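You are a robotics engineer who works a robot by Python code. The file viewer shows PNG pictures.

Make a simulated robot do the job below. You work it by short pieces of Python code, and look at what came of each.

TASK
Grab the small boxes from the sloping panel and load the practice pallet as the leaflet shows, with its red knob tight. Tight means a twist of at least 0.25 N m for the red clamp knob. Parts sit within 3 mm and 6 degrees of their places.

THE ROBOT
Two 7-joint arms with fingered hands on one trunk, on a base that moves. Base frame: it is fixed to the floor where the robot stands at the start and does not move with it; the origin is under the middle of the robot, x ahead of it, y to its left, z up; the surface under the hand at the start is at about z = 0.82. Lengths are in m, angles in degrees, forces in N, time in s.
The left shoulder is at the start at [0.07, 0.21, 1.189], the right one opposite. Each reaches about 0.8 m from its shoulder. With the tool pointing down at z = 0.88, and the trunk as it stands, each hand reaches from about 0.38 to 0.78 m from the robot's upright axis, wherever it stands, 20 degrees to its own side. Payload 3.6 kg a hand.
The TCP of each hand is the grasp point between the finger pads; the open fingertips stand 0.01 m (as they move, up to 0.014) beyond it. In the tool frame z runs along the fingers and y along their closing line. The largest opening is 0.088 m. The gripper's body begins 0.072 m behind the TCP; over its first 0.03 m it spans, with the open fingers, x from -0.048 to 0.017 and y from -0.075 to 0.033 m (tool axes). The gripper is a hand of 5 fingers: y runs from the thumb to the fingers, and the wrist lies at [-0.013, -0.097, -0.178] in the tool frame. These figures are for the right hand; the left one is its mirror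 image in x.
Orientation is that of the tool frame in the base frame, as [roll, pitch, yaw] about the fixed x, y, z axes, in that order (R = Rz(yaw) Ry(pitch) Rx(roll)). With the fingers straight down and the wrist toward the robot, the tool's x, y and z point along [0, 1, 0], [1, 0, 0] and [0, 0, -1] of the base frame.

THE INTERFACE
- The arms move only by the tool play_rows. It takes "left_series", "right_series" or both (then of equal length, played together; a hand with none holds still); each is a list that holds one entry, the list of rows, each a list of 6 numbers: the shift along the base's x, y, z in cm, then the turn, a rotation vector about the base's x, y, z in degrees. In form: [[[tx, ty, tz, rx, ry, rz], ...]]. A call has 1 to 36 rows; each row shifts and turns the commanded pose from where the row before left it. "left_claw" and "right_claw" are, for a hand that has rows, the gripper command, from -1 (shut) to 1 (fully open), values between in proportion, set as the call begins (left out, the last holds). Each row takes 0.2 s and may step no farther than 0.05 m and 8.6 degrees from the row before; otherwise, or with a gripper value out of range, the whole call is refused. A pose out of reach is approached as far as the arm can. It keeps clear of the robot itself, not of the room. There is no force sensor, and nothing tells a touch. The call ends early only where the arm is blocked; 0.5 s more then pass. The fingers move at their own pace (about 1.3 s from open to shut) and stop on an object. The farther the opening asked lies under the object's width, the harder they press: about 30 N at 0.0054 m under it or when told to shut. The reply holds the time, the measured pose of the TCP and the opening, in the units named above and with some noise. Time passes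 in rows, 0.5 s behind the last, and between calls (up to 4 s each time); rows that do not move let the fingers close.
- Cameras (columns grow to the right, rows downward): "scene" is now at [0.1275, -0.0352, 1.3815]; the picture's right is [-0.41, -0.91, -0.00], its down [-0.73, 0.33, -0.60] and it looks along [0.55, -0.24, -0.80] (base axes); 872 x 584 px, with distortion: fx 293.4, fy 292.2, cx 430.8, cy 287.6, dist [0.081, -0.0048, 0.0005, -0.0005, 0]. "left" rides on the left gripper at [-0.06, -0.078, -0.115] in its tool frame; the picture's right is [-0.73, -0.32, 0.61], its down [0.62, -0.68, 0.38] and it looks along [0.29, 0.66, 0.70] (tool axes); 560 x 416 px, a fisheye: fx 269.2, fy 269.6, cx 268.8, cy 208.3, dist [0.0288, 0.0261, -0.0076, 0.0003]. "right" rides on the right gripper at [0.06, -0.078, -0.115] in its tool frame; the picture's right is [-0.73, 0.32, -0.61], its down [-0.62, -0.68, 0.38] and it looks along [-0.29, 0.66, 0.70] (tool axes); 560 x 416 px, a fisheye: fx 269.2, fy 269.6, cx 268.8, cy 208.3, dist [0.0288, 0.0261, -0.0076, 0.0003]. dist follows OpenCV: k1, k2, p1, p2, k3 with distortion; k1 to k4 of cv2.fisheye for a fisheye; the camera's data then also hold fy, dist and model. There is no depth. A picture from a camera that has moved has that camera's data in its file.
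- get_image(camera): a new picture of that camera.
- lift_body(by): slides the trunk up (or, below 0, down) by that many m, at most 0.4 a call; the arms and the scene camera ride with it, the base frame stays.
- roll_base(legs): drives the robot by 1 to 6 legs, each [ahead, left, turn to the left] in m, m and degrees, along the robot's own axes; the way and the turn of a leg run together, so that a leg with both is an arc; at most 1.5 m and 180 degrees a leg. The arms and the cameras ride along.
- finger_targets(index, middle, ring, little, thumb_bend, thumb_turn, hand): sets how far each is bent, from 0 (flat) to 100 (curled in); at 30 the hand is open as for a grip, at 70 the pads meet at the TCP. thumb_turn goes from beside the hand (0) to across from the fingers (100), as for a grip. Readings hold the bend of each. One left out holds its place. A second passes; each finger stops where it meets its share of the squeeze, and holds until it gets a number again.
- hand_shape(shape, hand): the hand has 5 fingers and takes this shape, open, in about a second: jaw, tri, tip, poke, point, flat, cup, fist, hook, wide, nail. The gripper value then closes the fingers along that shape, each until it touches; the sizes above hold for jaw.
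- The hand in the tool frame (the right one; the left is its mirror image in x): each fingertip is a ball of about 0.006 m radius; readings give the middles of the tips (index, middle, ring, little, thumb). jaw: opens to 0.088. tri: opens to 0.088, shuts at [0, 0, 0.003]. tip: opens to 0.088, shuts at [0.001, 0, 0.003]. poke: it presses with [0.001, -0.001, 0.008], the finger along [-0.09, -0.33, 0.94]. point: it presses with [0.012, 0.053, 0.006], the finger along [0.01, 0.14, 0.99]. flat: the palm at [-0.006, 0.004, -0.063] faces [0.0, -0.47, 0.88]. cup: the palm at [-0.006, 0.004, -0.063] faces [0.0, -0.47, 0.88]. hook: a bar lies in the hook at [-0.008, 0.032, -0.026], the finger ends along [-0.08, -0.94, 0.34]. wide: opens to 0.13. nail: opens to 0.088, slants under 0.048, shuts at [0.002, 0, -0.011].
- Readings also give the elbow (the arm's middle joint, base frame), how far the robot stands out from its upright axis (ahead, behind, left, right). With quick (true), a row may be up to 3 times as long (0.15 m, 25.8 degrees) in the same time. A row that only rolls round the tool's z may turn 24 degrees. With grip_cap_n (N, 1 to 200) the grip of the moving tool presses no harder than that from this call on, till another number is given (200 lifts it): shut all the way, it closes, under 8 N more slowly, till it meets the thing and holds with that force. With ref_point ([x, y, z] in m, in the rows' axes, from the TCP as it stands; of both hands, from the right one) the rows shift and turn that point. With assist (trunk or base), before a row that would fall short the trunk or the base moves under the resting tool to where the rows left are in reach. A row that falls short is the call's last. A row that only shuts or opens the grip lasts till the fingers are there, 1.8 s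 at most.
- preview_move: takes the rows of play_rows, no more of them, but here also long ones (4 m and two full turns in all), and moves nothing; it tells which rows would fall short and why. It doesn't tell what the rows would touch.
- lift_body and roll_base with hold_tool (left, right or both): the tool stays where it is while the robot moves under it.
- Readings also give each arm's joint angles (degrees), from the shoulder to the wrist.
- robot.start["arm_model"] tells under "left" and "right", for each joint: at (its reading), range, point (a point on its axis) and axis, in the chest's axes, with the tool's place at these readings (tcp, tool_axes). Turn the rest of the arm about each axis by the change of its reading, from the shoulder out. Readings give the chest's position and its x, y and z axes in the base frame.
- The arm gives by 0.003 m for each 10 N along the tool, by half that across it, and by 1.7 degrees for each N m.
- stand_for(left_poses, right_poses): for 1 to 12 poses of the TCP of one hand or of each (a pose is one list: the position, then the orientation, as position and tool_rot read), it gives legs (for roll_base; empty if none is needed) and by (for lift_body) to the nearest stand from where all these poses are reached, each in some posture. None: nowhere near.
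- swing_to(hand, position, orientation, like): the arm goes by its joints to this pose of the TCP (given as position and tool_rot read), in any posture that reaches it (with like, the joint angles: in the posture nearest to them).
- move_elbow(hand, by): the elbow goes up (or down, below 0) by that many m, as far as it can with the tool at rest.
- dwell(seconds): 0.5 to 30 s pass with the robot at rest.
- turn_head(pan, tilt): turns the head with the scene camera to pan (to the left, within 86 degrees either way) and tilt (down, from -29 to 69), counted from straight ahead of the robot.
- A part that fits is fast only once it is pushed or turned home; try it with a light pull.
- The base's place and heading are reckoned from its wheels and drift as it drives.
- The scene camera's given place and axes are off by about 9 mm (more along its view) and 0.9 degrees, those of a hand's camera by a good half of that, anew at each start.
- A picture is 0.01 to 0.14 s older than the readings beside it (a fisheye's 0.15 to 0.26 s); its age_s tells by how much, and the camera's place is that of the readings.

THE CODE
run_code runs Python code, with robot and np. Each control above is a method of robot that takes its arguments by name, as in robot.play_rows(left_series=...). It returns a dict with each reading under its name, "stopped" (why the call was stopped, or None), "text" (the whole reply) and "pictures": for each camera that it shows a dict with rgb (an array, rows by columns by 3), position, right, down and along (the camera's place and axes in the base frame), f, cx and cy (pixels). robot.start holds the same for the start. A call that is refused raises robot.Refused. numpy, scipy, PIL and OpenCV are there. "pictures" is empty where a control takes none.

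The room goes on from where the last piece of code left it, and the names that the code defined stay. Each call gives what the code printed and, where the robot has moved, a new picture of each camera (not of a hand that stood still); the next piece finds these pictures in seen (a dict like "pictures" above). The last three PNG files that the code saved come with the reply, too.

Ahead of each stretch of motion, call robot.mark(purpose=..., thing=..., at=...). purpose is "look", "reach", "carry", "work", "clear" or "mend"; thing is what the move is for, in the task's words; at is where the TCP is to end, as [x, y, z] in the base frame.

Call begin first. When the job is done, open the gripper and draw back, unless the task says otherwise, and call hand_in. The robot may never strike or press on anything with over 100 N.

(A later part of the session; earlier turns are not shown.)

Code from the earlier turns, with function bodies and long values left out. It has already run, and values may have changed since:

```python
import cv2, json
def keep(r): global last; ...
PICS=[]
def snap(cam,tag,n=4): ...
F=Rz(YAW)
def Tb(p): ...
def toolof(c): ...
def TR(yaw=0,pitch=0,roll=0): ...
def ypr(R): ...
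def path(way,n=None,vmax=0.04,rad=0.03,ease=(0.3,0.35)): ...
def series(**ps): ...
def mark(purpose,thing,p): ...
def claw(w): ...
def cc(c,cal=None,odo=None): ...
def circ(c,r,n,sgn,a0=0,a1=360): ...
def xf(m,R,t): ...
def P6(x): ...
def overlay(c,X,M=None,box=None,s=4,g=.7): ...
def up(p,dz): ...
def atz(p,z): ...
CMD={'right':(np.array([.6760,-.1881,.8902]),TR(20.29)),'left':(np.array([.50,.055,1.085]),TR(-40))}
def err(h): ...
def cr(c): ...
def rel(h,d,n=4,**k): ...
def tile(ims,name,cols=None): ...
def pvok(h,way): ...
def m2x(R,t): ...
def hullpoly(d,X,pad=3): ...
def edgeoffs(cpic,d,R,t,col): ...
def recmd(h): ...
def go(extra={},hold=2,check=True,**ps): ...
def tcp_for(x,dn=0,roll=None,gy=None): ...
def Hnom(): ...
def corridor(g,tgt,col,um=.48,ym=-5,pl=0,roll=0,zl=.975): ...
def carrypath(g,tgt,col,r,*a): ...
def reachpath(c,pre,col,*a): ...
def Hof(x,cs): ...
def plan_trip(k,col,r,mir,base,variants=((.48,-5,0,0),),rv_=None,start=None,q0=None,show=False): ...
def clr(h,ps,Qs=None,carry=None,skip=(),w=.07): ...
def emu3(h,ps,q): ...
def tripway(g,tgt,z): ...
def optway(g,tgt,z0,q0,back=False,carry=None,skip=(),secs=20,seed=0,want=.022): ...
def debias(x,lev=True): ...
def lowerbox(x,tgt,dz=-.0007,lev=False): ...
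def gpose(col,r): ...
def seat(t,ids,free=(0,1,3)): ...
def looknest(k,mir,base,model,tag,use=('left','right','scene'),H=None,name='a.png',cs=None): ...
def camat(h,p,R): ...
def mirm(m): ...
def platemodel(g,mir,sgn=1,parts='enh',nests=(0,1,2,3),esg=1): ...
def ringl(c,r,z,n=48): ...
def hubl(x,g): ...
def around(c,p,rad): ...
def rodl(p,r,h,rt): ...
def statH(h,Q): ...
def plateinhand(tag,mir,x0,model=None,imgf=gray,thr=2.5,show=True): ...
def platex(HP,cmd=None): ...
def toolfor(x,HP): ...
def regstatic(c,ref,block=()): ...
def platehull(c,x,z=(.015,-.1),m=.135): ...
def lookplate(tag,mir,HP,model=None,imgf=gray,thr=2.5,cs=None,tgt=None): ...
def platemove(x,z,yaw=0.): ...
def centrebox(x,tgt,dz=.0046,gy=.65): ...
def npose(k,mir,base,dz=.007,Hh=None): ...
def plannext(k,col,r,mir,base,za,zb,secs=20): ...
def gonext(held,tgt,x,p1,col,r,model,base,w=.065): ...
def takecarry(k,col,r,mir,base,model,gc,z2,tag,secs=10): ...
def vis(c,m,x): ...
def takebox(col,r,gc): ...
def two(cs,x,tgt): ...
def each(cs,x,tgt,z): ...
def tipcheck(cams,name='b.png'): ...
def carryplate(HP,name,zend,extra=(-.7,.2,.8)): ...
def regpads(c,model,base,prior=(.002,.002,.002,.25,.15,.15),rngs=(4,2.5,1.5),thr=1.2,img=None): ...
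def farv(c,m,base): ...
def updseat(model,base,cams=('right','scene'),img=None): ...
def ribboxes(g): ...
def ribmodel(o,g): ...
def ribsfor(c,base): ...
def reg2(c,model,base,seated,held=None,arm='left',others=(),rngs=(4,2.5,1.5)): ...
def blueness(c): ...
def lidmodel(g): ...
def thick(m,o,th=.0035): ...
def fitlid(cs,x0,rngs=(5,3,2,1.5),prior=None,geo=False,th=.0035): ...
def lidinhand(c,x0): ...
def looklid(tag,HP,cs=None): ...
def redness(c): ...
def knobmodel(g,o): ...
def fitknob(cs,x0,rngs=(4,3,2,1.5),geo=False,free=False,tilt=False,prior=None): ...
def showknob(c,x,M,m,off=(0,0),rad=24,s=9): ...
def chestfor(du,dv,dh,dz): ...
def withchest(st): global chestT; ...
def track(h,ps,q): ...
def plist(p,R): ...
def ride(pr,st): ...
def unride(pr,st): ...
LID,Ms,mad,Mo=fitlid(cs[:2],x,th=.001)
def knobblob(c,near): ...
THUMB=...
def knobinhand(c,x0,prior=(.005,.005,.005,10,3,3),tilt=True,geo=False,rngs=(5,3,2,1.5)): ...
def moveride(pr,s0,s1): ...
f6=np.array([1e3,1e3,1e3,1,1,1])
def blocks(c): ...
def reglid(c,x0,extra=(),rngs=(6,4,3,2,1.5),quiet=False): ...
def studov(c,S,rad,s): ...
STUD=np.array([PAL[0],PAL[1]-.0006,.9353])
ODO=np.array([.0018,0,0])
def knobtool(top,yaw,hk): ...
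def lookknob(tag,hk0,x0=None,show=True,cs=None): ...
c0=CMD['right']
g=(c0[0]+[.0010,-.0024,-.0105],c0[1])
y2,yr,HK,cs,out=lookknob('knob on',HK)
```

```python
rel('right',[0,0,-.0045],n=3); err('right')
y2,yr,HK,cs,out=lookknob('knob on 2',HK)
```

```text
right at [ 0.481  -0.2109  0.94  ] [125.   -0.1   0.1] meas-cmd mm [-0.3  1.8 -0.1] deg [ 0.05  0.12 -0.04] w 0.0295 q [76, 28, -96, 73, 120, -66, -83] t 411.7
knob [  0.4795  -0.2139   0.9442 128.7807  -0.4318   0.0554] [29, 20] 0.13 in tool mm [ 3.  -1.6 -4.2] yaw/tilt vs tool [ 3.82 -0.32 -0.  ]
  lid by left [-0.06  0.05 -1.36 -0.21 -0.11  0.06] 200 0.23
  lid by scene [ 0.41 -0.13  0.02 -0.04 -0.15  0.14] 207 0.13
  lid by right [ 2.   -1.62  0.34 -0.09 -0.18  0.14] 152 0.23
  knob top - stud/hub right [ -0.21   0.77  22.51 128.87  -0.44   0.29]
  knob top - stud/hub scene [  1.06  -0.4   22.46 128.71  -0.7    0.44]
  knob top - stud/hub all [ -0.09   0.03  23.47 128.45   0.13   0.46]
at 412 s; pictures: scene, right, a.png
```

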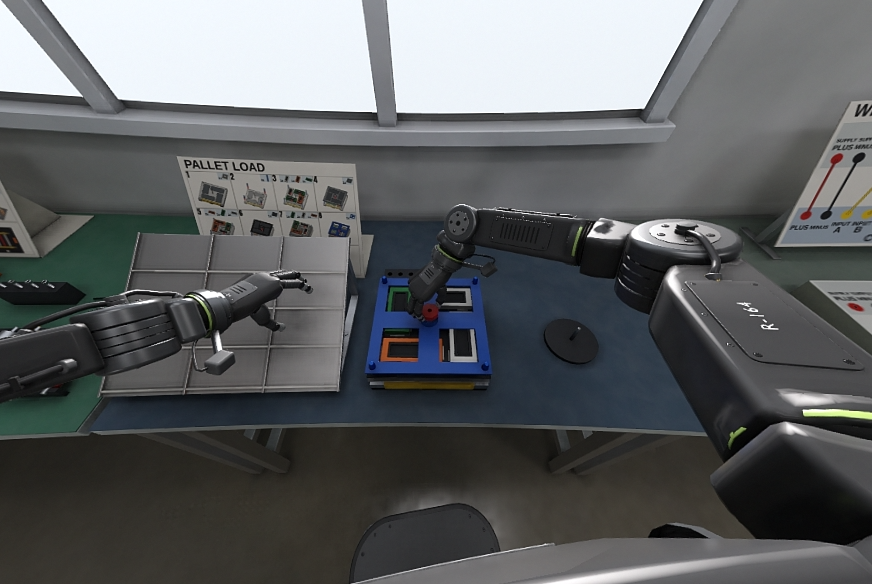

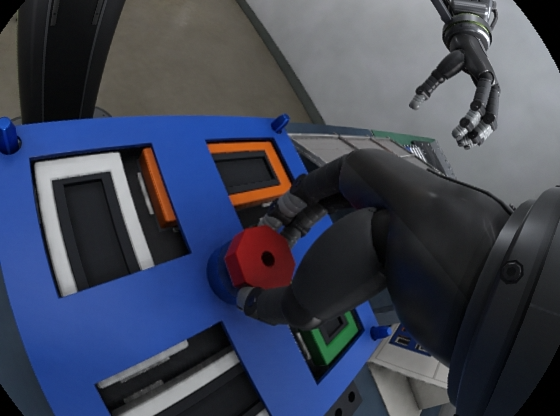

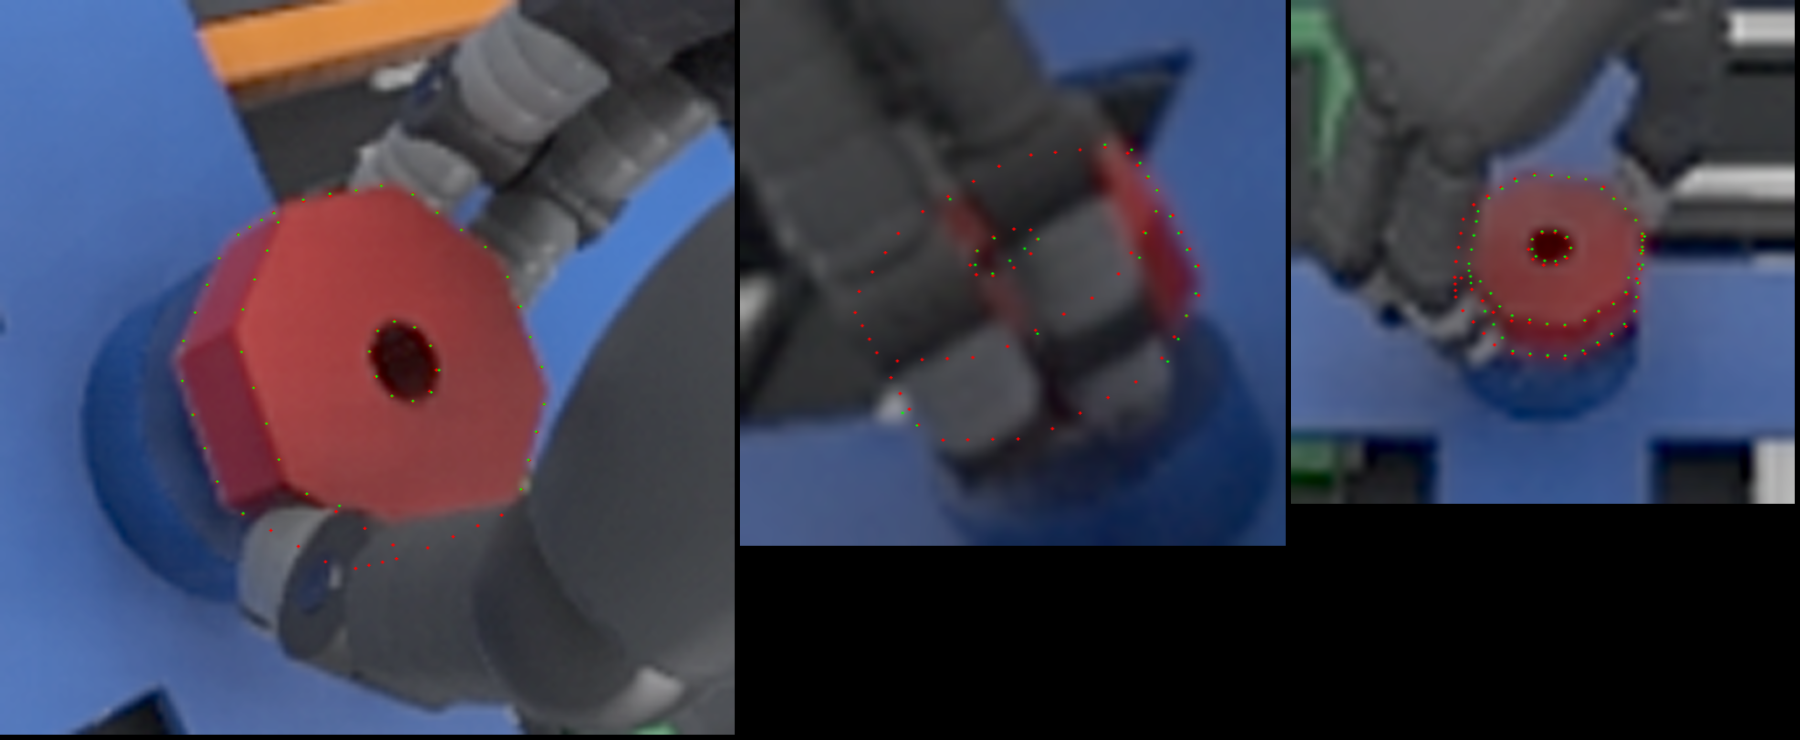

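```python
def stroke(y0,y1,axis,ht,z0,z1,n=None,step=7.5,ease=.22,zfirst=0.):
    t=np.linspace(0,1,2001); v=np.minimum(1,np.minimum(np.sin(np.pi/2*np.clip(t/ease,0,1)),np.sin(np.pi/2*np.clip((1-t)/ease,0,1)))); cs_=np.cumsum(v); cs_=(cs_-cs_[0])/(cs_[-1]-cs_[0])
    n=n or int(np.ceil(abs(y1-y0)/(step*v.mean()))); out=[]
    for k in range(n+1):
        f=np.interp(k/n,t,cs_); R=TR(y0+(y1-y0)*f); p=np.r_[axis[:2],0]-R@np.r_[ht[:2],0]; p[2]=z0+(z1-z0)*f+zfirst*min(1,k/2); out.append((p,R))
    return out
c0=CMD['right']; ht=np.array([.0017,-.0002]); AX=(c0[0]+c0[1]@np.r_[ht,0])[:2]; print(AX)
way=stroke(125,12.5,AX,ht,c0[0][2],c0[0][2]-.0008,zfirst=-.0012); way[0]=c0
Q=emu3('right',way,last['right_joint angles']); print(len(way),statH('right',Q),Q[-1].round(0),pvok('right',way))
mark('work','red knob',way[-1][0]); go(right=way,hold=2); err('right')
y2,yr,HK,cs,out=lookknob('stroke 1',HK)
```

```text
[ 0.48   -0.2138]
19 margin 10(j6) travel 450 maxstep 20 [  73.   34. -100.  110.   32.  -71.   86.] (True, 'every row is in reach')
right at [ 0.4803 -0.215   0.9389] [12.5 -0.2  0.1] meas-cmd mm [-0.3  0.4  0.8] deg [ 0.14 -0.19  0.02] w 0.0291 q [74, 34, -100, 110, 32, -71, 86] t 415.8
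knob [ 0.4788 -0.2124  0.9442 19.9461 -0.3414 -0.1776] [31, 20] 0.16 in tool mm [ 2.8 -0.9 -5.3] yaw/tilt vs tool [ 7.43 -0.11 -0.25]
  lid by left [-1.09  0.69 -0.41 -0.24 -0.05 -0.02] 202 0.26
  lid by scene [ 0.28 -0.18  0.1  -0.1  -0.28 -0.04] 154 0.12
  lid by right [ 0.58  0.88  0.43 -0.4  -0.15  0.05] 125 0.16
  knob top - stud/hub right [ 0.49 -0.29 22.37 20.34 -0.18 -0.18]
  knob top - stud/hub scene [ 0.72 -1.   22.37 20.05 -0.2  -0.18]
  knob top - stud/hub all [ 0.31 -0.25 22.62 20.17  0.08 -0.16]
at 416 s; pictures: scene, right, a.png
```

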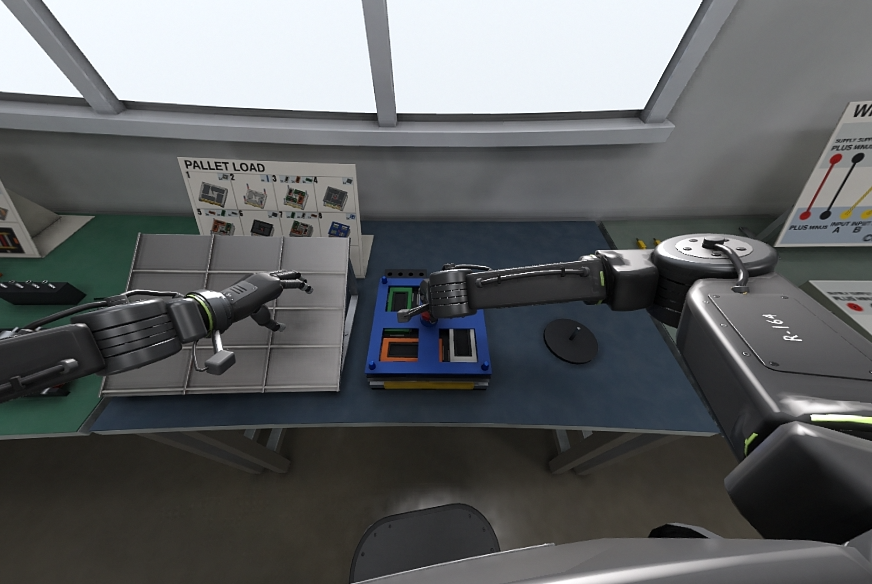

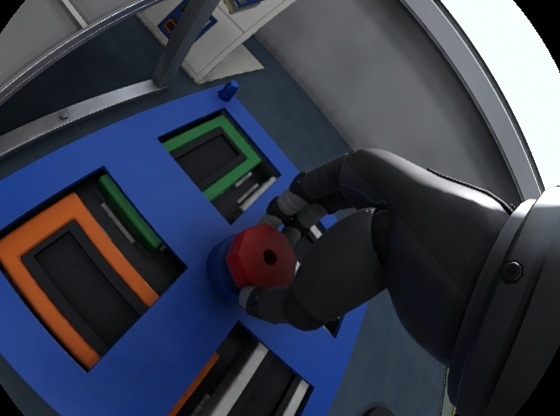

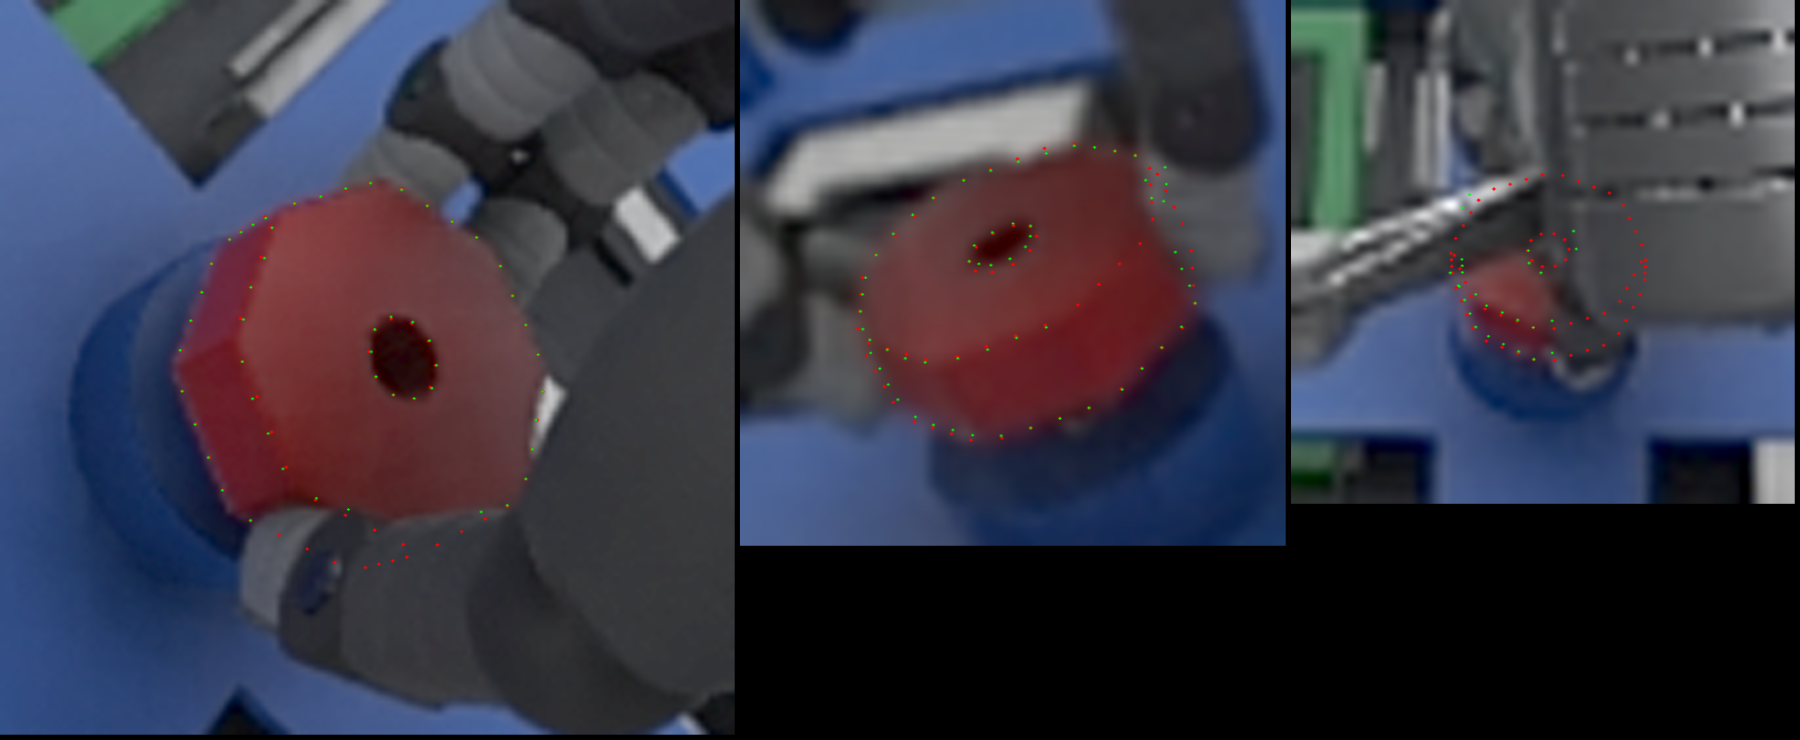

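```python
KLOG=[(128.7,22.5,23.47),(20.2,22.37,22.62)]
cK=[dict(c) for c in PICS if c['tag']=='knob carried']; c=cK[0]; c.pop('reg',None); c['block']=[]
yk,Mk,madk,Mok,offk,_=fitknob([c],[.608,-.3124,.9883,39.27,0,0],prior=[.0005,.0005,.0005,.5,.5,.5],tilt=True,free=True,rngs=(4,3,2,1.5)); print(yk,offk,madk)
d=cr(c); d=dict(d,cx=d['cx']+offk[0,0],cy=d['cy']+offk[0,1]); b=around(c,yk[:3]-[0,0,.008],20); ims=[]
az=np.degrees(np.arctan2(*(d['position']-yk[:3])[[1,0]]))
for rc,H in ((.009,.017),(.011,.017),(.011,.0185),(.013,.016),(.009,.0185),(.013,.017)):
    X=np.vstack([xf(Mok[0][0],*P6(yk))[0],circ(up(yk[:3],-H),rc,12,1,az-90,az+105)[0]])
    im=overlay(d,X,None,box=b,s=14,g=.6); cv2.putText(im,f'{rc} {H}',(10,30),0,1,(255,255,0),2); ims.append(im)
tile(ims,'a.png',3)
```

```text
[ 0.6081 -0.3126  0.9882 39.2497 -0.1624  0.089 ] [[ 1.1288 -0.2144]] 0.2641888169712782
at 416 s; pictures: a.png
```

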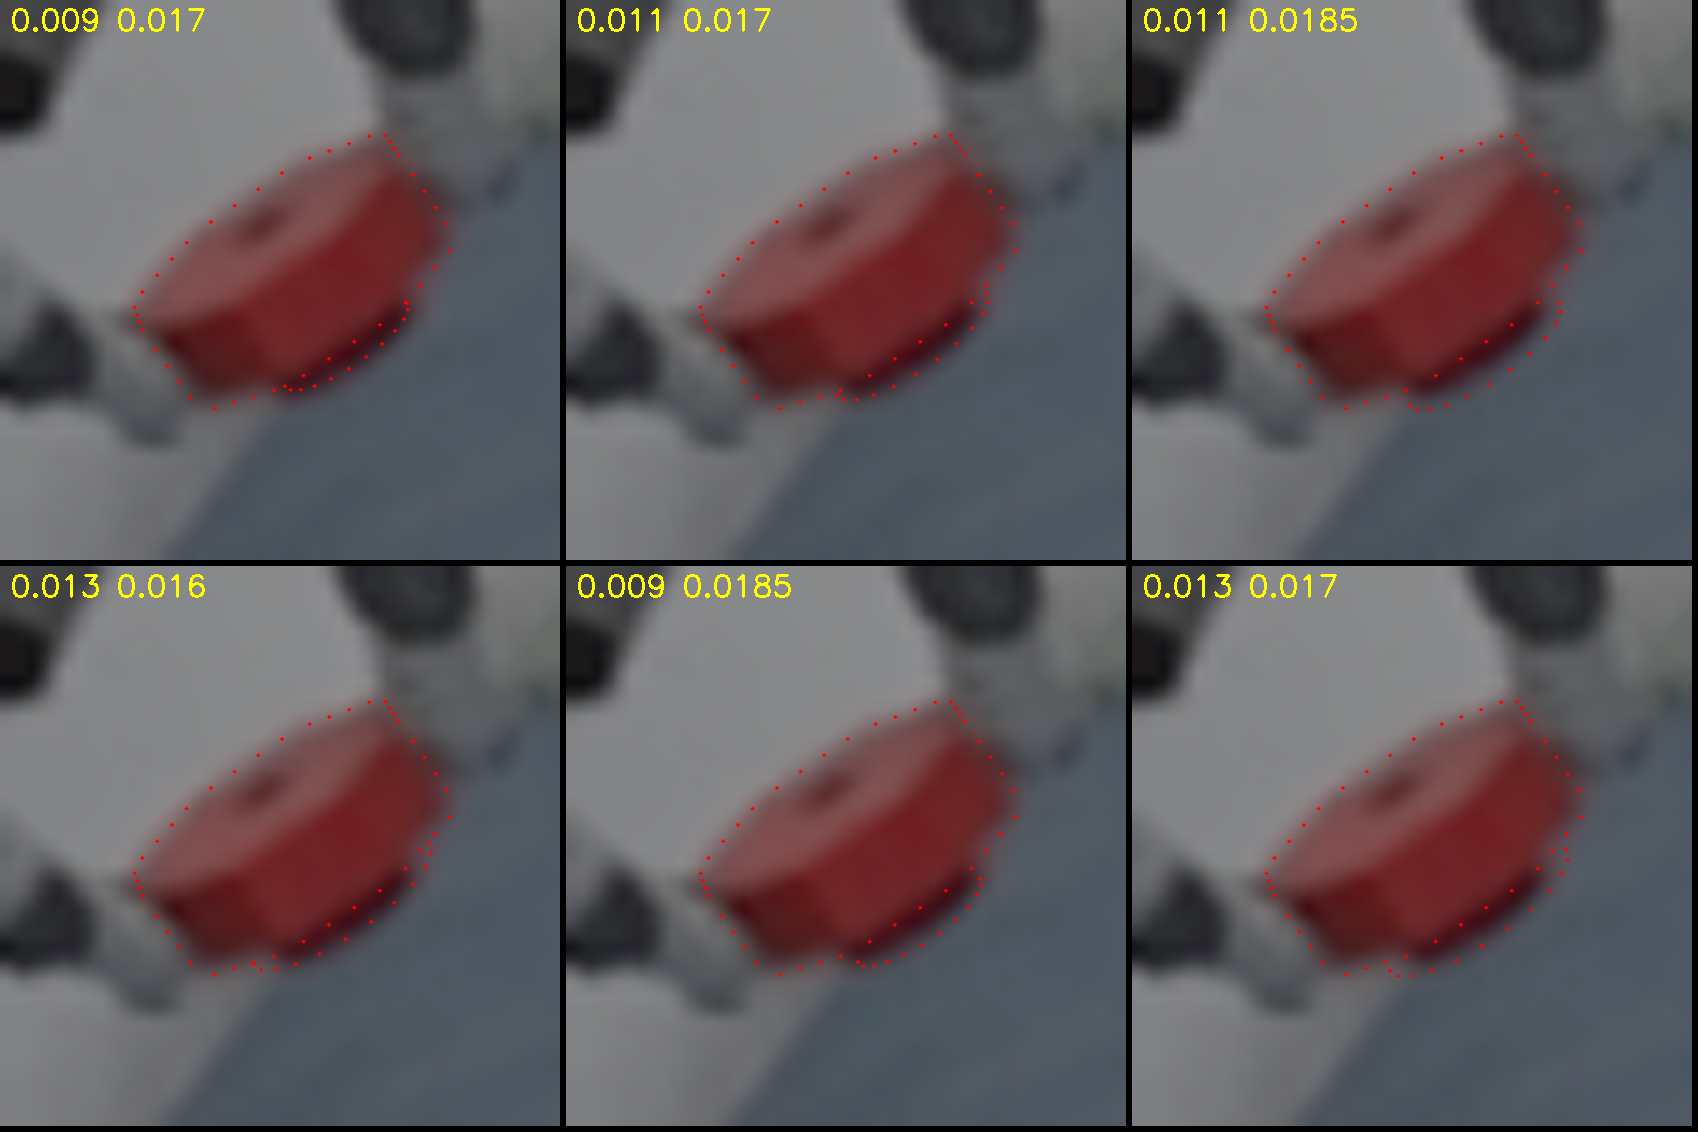

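```python
def zcmd(top): return .9408-(22.5-top)*1e-3
def windback(y1,z,w=.056,step=12):
    c0=CMD['right']; y0=float(ypr(c0[1])[0]); way=stroke(y0,y1,AX,np.zeros(2),z,z,step=step,ease=.3)
    way=[c0,c0]+way[1:]
    return go(dict(right_claw=claw(w)),right=way,hold=1)
c0=CMD['right']; way=stroke(12.5,132.5,AX,np.zeros(2),.9405,.9405,step=12,ease=.3); way=[c0,c0]+way[1:]
print(np.round(series(right=way)['right_series'][0],2)); print(pvok('right',way),emu3('right',way,last['right_joint angles'])[-1].round(0))
```

```text
[[ 0.    0.    0.    0.    0.    0.  ]
 [-0.01  0.17  0.24  0.    0.    2.36]
 [ 0.    0.    0.    0.    0.    6.67]
 [ 0.    0.    0.    0.    0.    9.92]
 [ 0.    0.    0.    0.    0.   11.58]
 [ 0.    0.    0.    0.    0.   11.8 ]
 [ 0.    0.    0.    0.    0.   11.8 ]
 [ 0.    0.    0.    0.    0.   11.8 ]
 [ 0.    0.    0.    0.    0.   11.8 ]
 [ 0.    0.    0.    0.    0.   11.8 ]
 [ 0.    0.    0.    0.    0.   11.57]
 [ 0.    0.    0.    0.    0.    9.9 ]
 [ 0.    0.    0.    0.    0.    6.65]
 [ 0.    0.    0.    0.    0.    2.33]]
(True, 'every row is in reach') [ 78.  25. -98.  69. 123. -70. -92.]
at 416 s; pictures: scene
```

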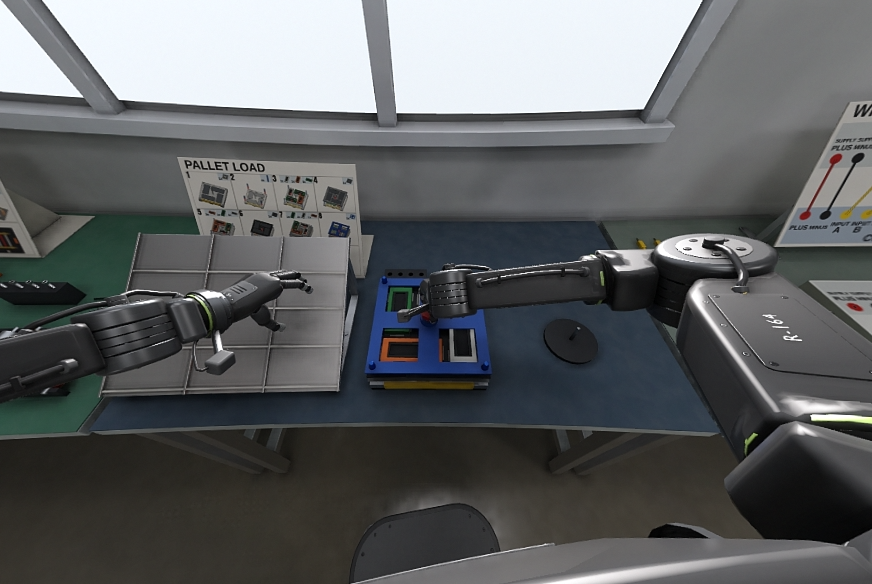

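```python
mark('work','red knob',np.r_[AX,.9405])
r=go(dict(right_claw=claw(.056)),right=way,hold=2); err('right')
xg=np.r_[STUD[:2]+[.0025,-.0018],LID[2]+.0136+.0225,20.2+135-45,0,0]
y2,yr,HK,cs,out=lookknob('wound 1',HK,x0=xg)
```

```text
right at [ 0.4809 -0.2128  0.9409] [132.4  -0.   -0. ] meas-cmd mm [0.9 1.  0.4] deg [ 0.03 -0.02 -0.09] w 0.055 q [78, 26, -98, 70, 123, -70, -91] t 420.2
knob [  0.481   -0.2146   0.9454 108.999   -0.1979   0.0634] [38, 26] 0.12 in tool mm [ 1.1 -1.4 -4.6] yaw/tilt vs tool [-23.41  -0.17   0.09]
  lid by left [ 0.68  0.51 -1.03 -0.14 -0.05  0.01] 205 0.26
  lid by scene [ 0.37 -0.18  0.11 -0.02 -0.21  0.17] 217 0.16
  lid by right [ 3.36 -1.95  1.61  0.04 -0.04  0.08] 162 0.22
  knob top - stud/hub right [ -0.23   0.39  22.46 108.96  -0.14   0.13]
  knob top - stud/hub scene [  1.05   0.17  22.41 109.28  -0.36   0.2 ]
  knob top - stud/hub all [ -0.15  -0.08  23.09 108.76   0.27   0.18]
at 420 s; pictures: scene, right, a.png
```

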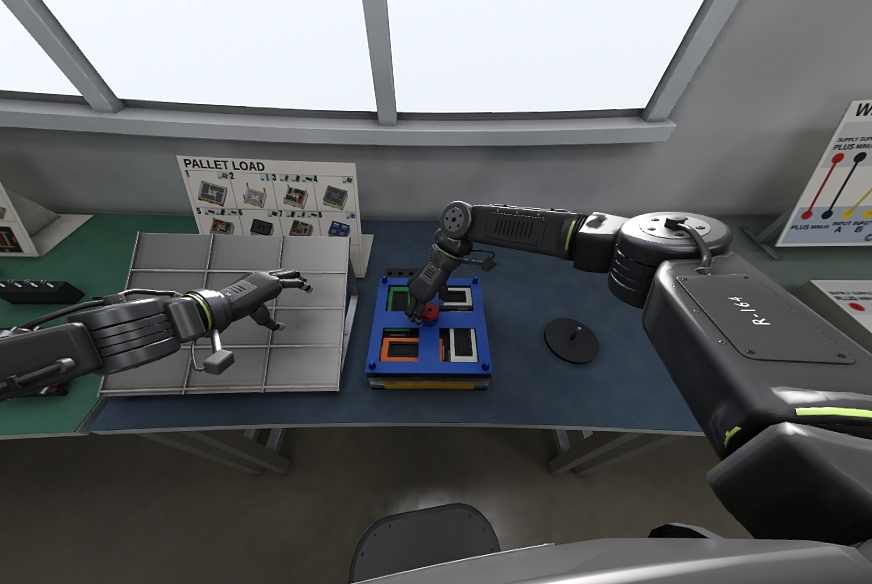

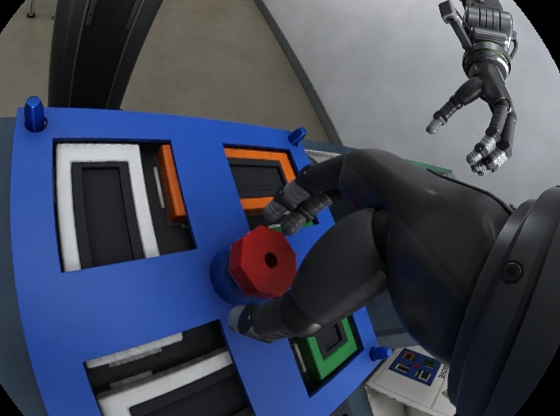

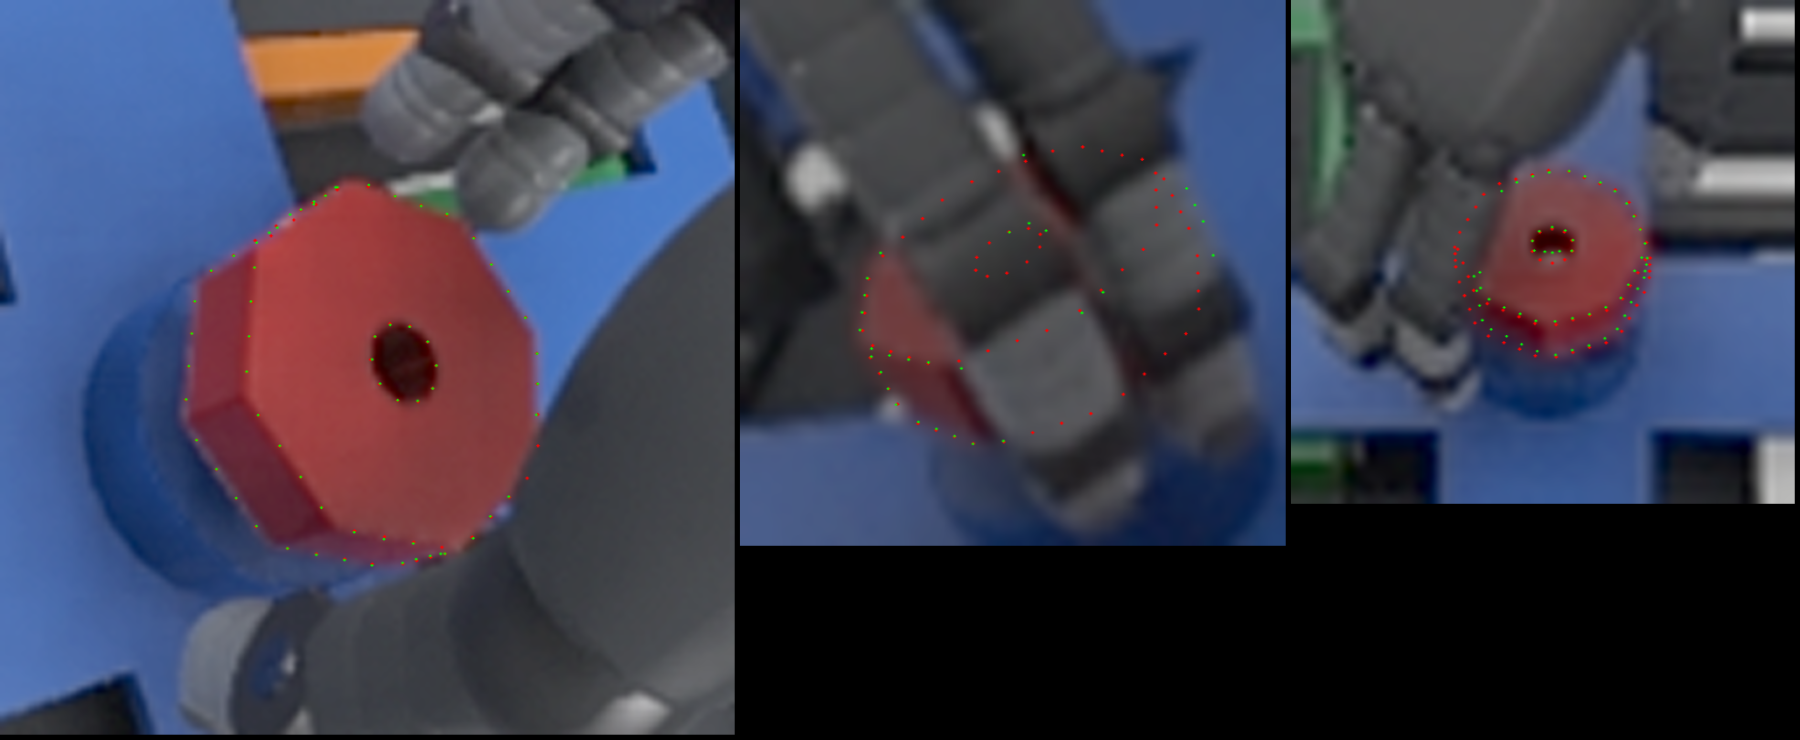

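```python
def turn(y1,cap=12,step=10,hold=2,close=True):
    c0=CMD['right']; y0=float(ypr(c0[1])[0]); way=stroke(y0,y1,c0[0][:2],np.zeros(2),c0[0][2],c0[0][2],step=step,ease=.25)
    way=[c0]+([c0] if close else [])+way[1:]
    return go(dict(right_claw=-1.,grip_cap_n=cap),right=way,hold=hold)
def knobstate(tag,yaw_rel,top,show=True):
    """yaw_rel: expected knob flats relative to the hand"""
    yh=float(ypr(CMD['right'][1])[0]); cs=[snap(k,tag,5) for k in ('left','scene','right')]
    p,R=toolof(cs[2]); p=Tb(p); R=F.T@R; best=None; cs[2]['block']=[THUMB]
    for dy in (0,15,-15):
        x0=np.r_[p+R@np.array([.0012,-.001,0]),yh+yaw_rel+dy,0,0]; x0[2]=LID[2]+.0136+top*1e-3+.0005
        o=fitknob([cs[2]],x0,prior=[.005,.005,.005,20,1,1],tilt=True,rngs=(6,4,3,2)); n=sum(M['ok'].sum() for M in o[1][0]); sc=o[5]-.15*n
        if best is None or sc<best[0]: best=(sc,o[0])
    return lookknob(tag,None,x0=best[1],cs=cs,show=show)
t0=last['time']; turn(10); err('right'); print(last['time']-t0,last['right_fingertips'])
y2,yr,HK,cs,out=knobstate('stroke 2',-20,22.1)
```

```text
right at [ 0.4798 -0.2142  0.939 ] [9.8 0.1 0.1] meas-cmd mm [-0.2 -0.4 -1.5] deg [ 0.12  0.08 -0.17] w 0.0298 q [77, 32, -104, 110, 33, -72, 91] t 425.0
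4.800000000000011 [[0.0081, 0.0202, 0.0044], [-0.007, 0.0203, 0.0038], [-0.0213, -0.0041, -0.0548], [-0.0312, -0.0049, -0.0585], [0.0003, -0.0241, 0.0016]]
knob [  0.4788  -0.213    0.9431 -13.4713  -0.0427   0.4705] [31, 23] 0.24 in tool mm [ 1.3 -0.8 -4.1] yaw/tilt vs tool [-23.3   -0.15   0.37]
  lid by left [-0.29  0.14 -0.14 -0.16 -0.04 -0.02] 203 0.25
  lid by scene [ 0.45 -0.25  0.37 -0.15 -0.36  0.08] 154 0.13
  lid by right [ 0.46  0.42 -0.15 -0.26 -0.12  0.04] 126 0.14
  knob top - stud/hub right [  0.56  -0.46  21.89 -13.21   0.07   0.4 ]
  knob top - stud/hub scene [  0.39  -0.45  21.89 -13.42   0.07   0.39]
  knob top - stud/hub all [  0.28  -0.31  22.35 -13.12   0.27  -0.2 ]
at 425 s; pictures: scene, right, a.png
```

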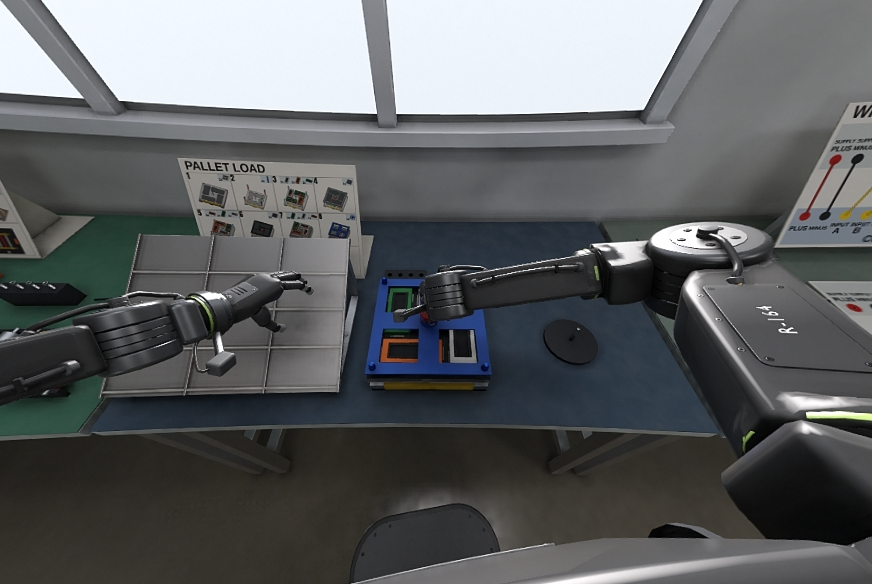

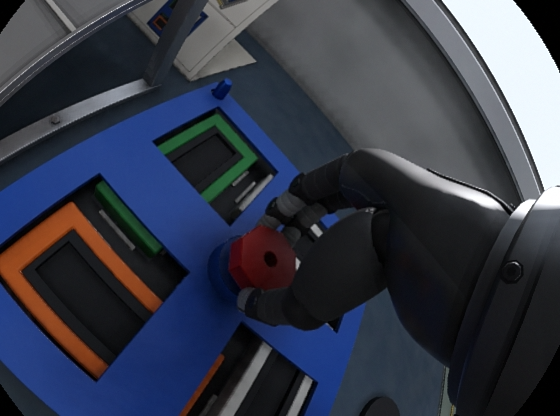

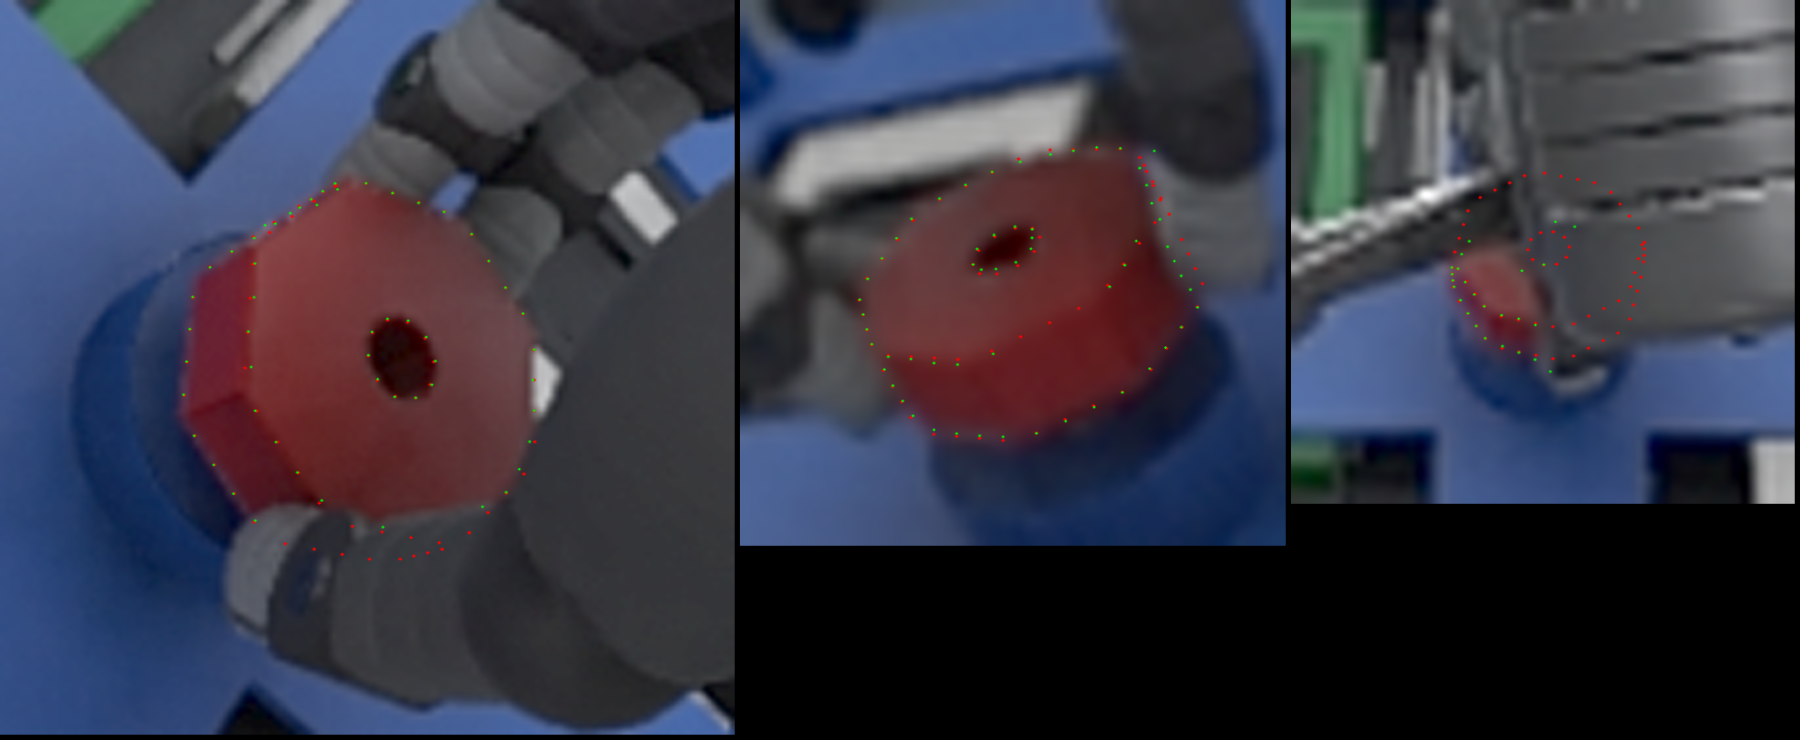

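```python
TOT=108.5+122.3; KLOG=[(0,22.5,23.0),(108.5,22.37,22.62),(TOT,21.89,22.35)]; KY=-13.2
import io,contextlib
def cycle(yend=10,cap=12,ymax=133,show=True):
    global KY,TOT,y2,yr,HK,cs,out
    top=22.7-1.25*TOT/360
    ys=KY+22.5*np.floor((ymax-KY)/22.5); rel0=(KY-ys+22.5)%45-22.5
    mark('work','red knob',np.r_[AX,zcmd(top-.2)])
    windback(ys,zcmd(top-.2)); turn(yend,cap=cap)
    with contextlib.redirect_stdout(io.StringIO()):
        y2,yr,HK,cs,out=knobstate('stroke',rel0,top-.4,show=show)
    exp=yend+rel0; lag=(yr[3]-exp+22.5)%45-22.5; d=ys-yend-lag; TOT+=d; KY=exp+lag; h=LID[2]+.0136
    KLOG.append((TOT,(yr[2]-h)*1e3,(y2[2]-h)*1e3)); lidyaw=[round(float(o[0][3]-LID[3]),2) for o in out]
    print(f"grip at {ys:.0f} rel {rel0:.0f} turned {d:.0f} lag {lag:.1f} total {TOT:.0f} top {KLOG[-1][1]:.2f}/{KLOG[-1][2]:.2f} in tool {(HK[1]*1e3).round(1)} lid yaw {lidyaw} xy {((out[1][0]-LID)[:2]*1e3).round(1)} w {last['right_width']} q {np.round(last['right_joint angles']).astype(int).tolist()} t {last['time']}")
    return abs(lag)<8 and max(map(abs,lidyaw))<1
for i in range(3):
    if not cycle(): print('STOP'); break
```

```text
grip at 122 rel 0 turned 110 lag 2.2 total 340 top 22.10/22.00 in tool [ 0.5 -1.7 -4.5] lid yaw [-0.15, -0.16, -0.48] xy [ 0.5 -0.2] w 0.0302 q [79, 32, -106, 110, 33, -71, 93] t 433.4
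grip at 125 rel -22 turned 107 lag 7.4 total 448 top 21.52/21.65 in tool [-0.2 -1.4 -4.2] lid yaw [-0.17, -0.06, -0.2] xy [ 0.3 -0.1] w 0.0303 q [79, 32, -106, 110, 34, -71, 93] t 442.2
grip at 130 rel 0 turned 118 lag 1.6 total 566 top 21.25/21.12 in tool [ 0.9 -1.  -5. ] lid yaw [-0.19, -0.1, -0.54] xy [ 0.5 -0.1] w 0.0298 q [80, 32, -107, 110, 34, -70, 93] t 451.7
at 452 s; pictures: scene, a.png
```

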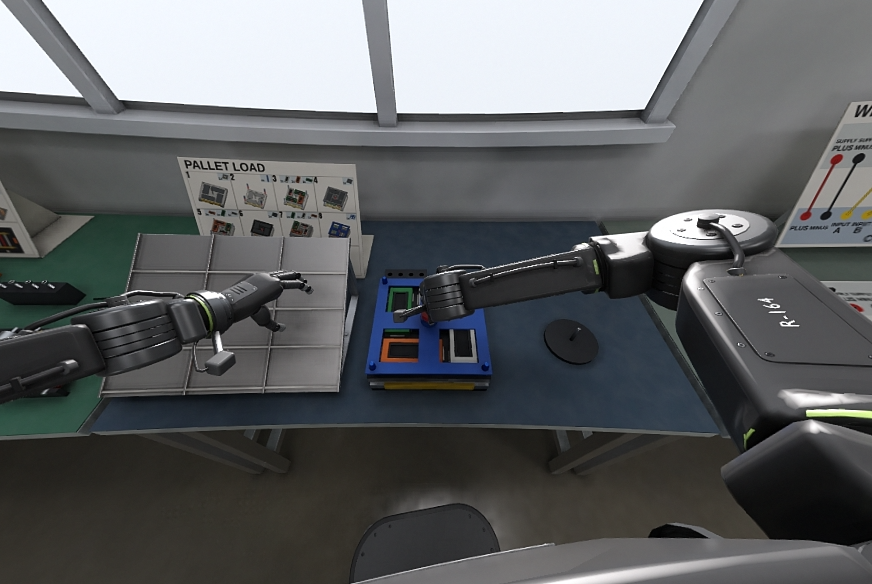

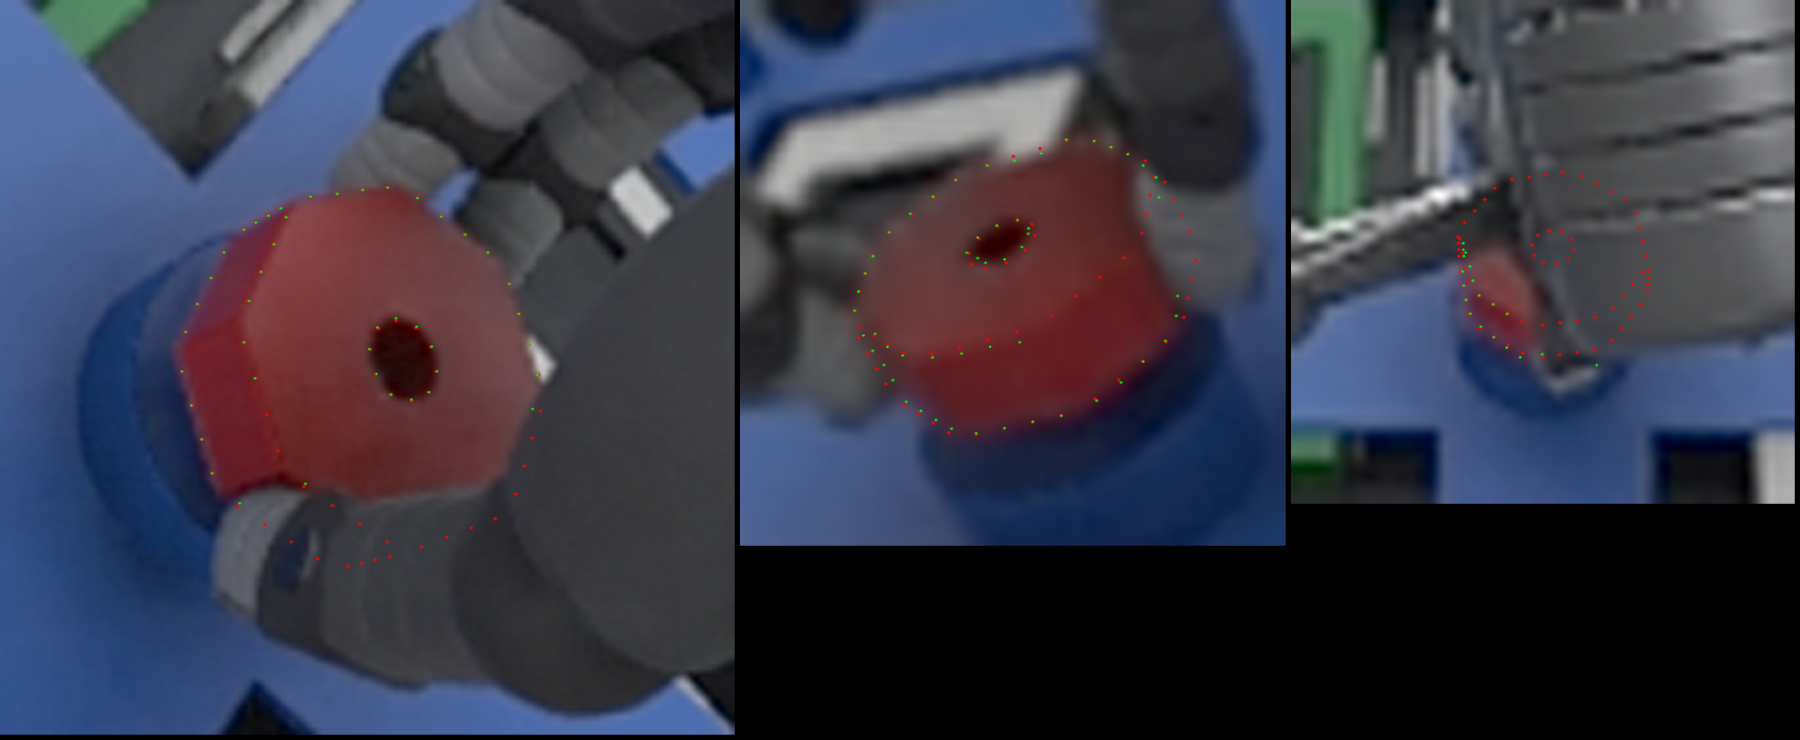

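```python
for i in range(4):
    if not cycle(): print('STOP'); break
```

```text
grip at 124 rel -22 turned 107 lag 7.2 total 673 top 20.77/20.78 in tool [-0.1 -1.3 -4.8] lid yaw [-0.22, -0.08, -0.26] xy [ 0.5 -0.1] w 0.0289 q [78, 32, -105, 110, 33, -71, 92] t 460.6
grip at 130 rel 0 turned 120 lag 0.2 total 792 top 20.77/20.39 in tool [-0.2 -1.6 -5.8] lid yaw [-0.19, -0.05, -0.19] xy [ 0.4 -0.1] w 0.0301 q [79, 32, -106, 110, 33, -70, 93] t 470.0
grip at 123 rel -22 turned 113 lag -0.2 total 905 top 19.78/20.07 in tool [ 1.6 -1.  -4.2] lid yaw [-0.26, -0.1, -0.53] xy [ 0.3 -0.2] w 0.0306 q [79, 32, -106, 110, 33, -70, 93] t 478.8
grip at 122 rel 0 turned 110 lag 2.3 total 1015 top 19.31/19.60 in tool [ 0.5 -1.  -4.5] lid yaw [-0.13, -0.08, -0.51] xy [ 0.4 -0.2] w 0.031 q [78, 32, -106, 110, 34, -70, 93] t 487.2
at 487 s; pictures: scene, a.png
```

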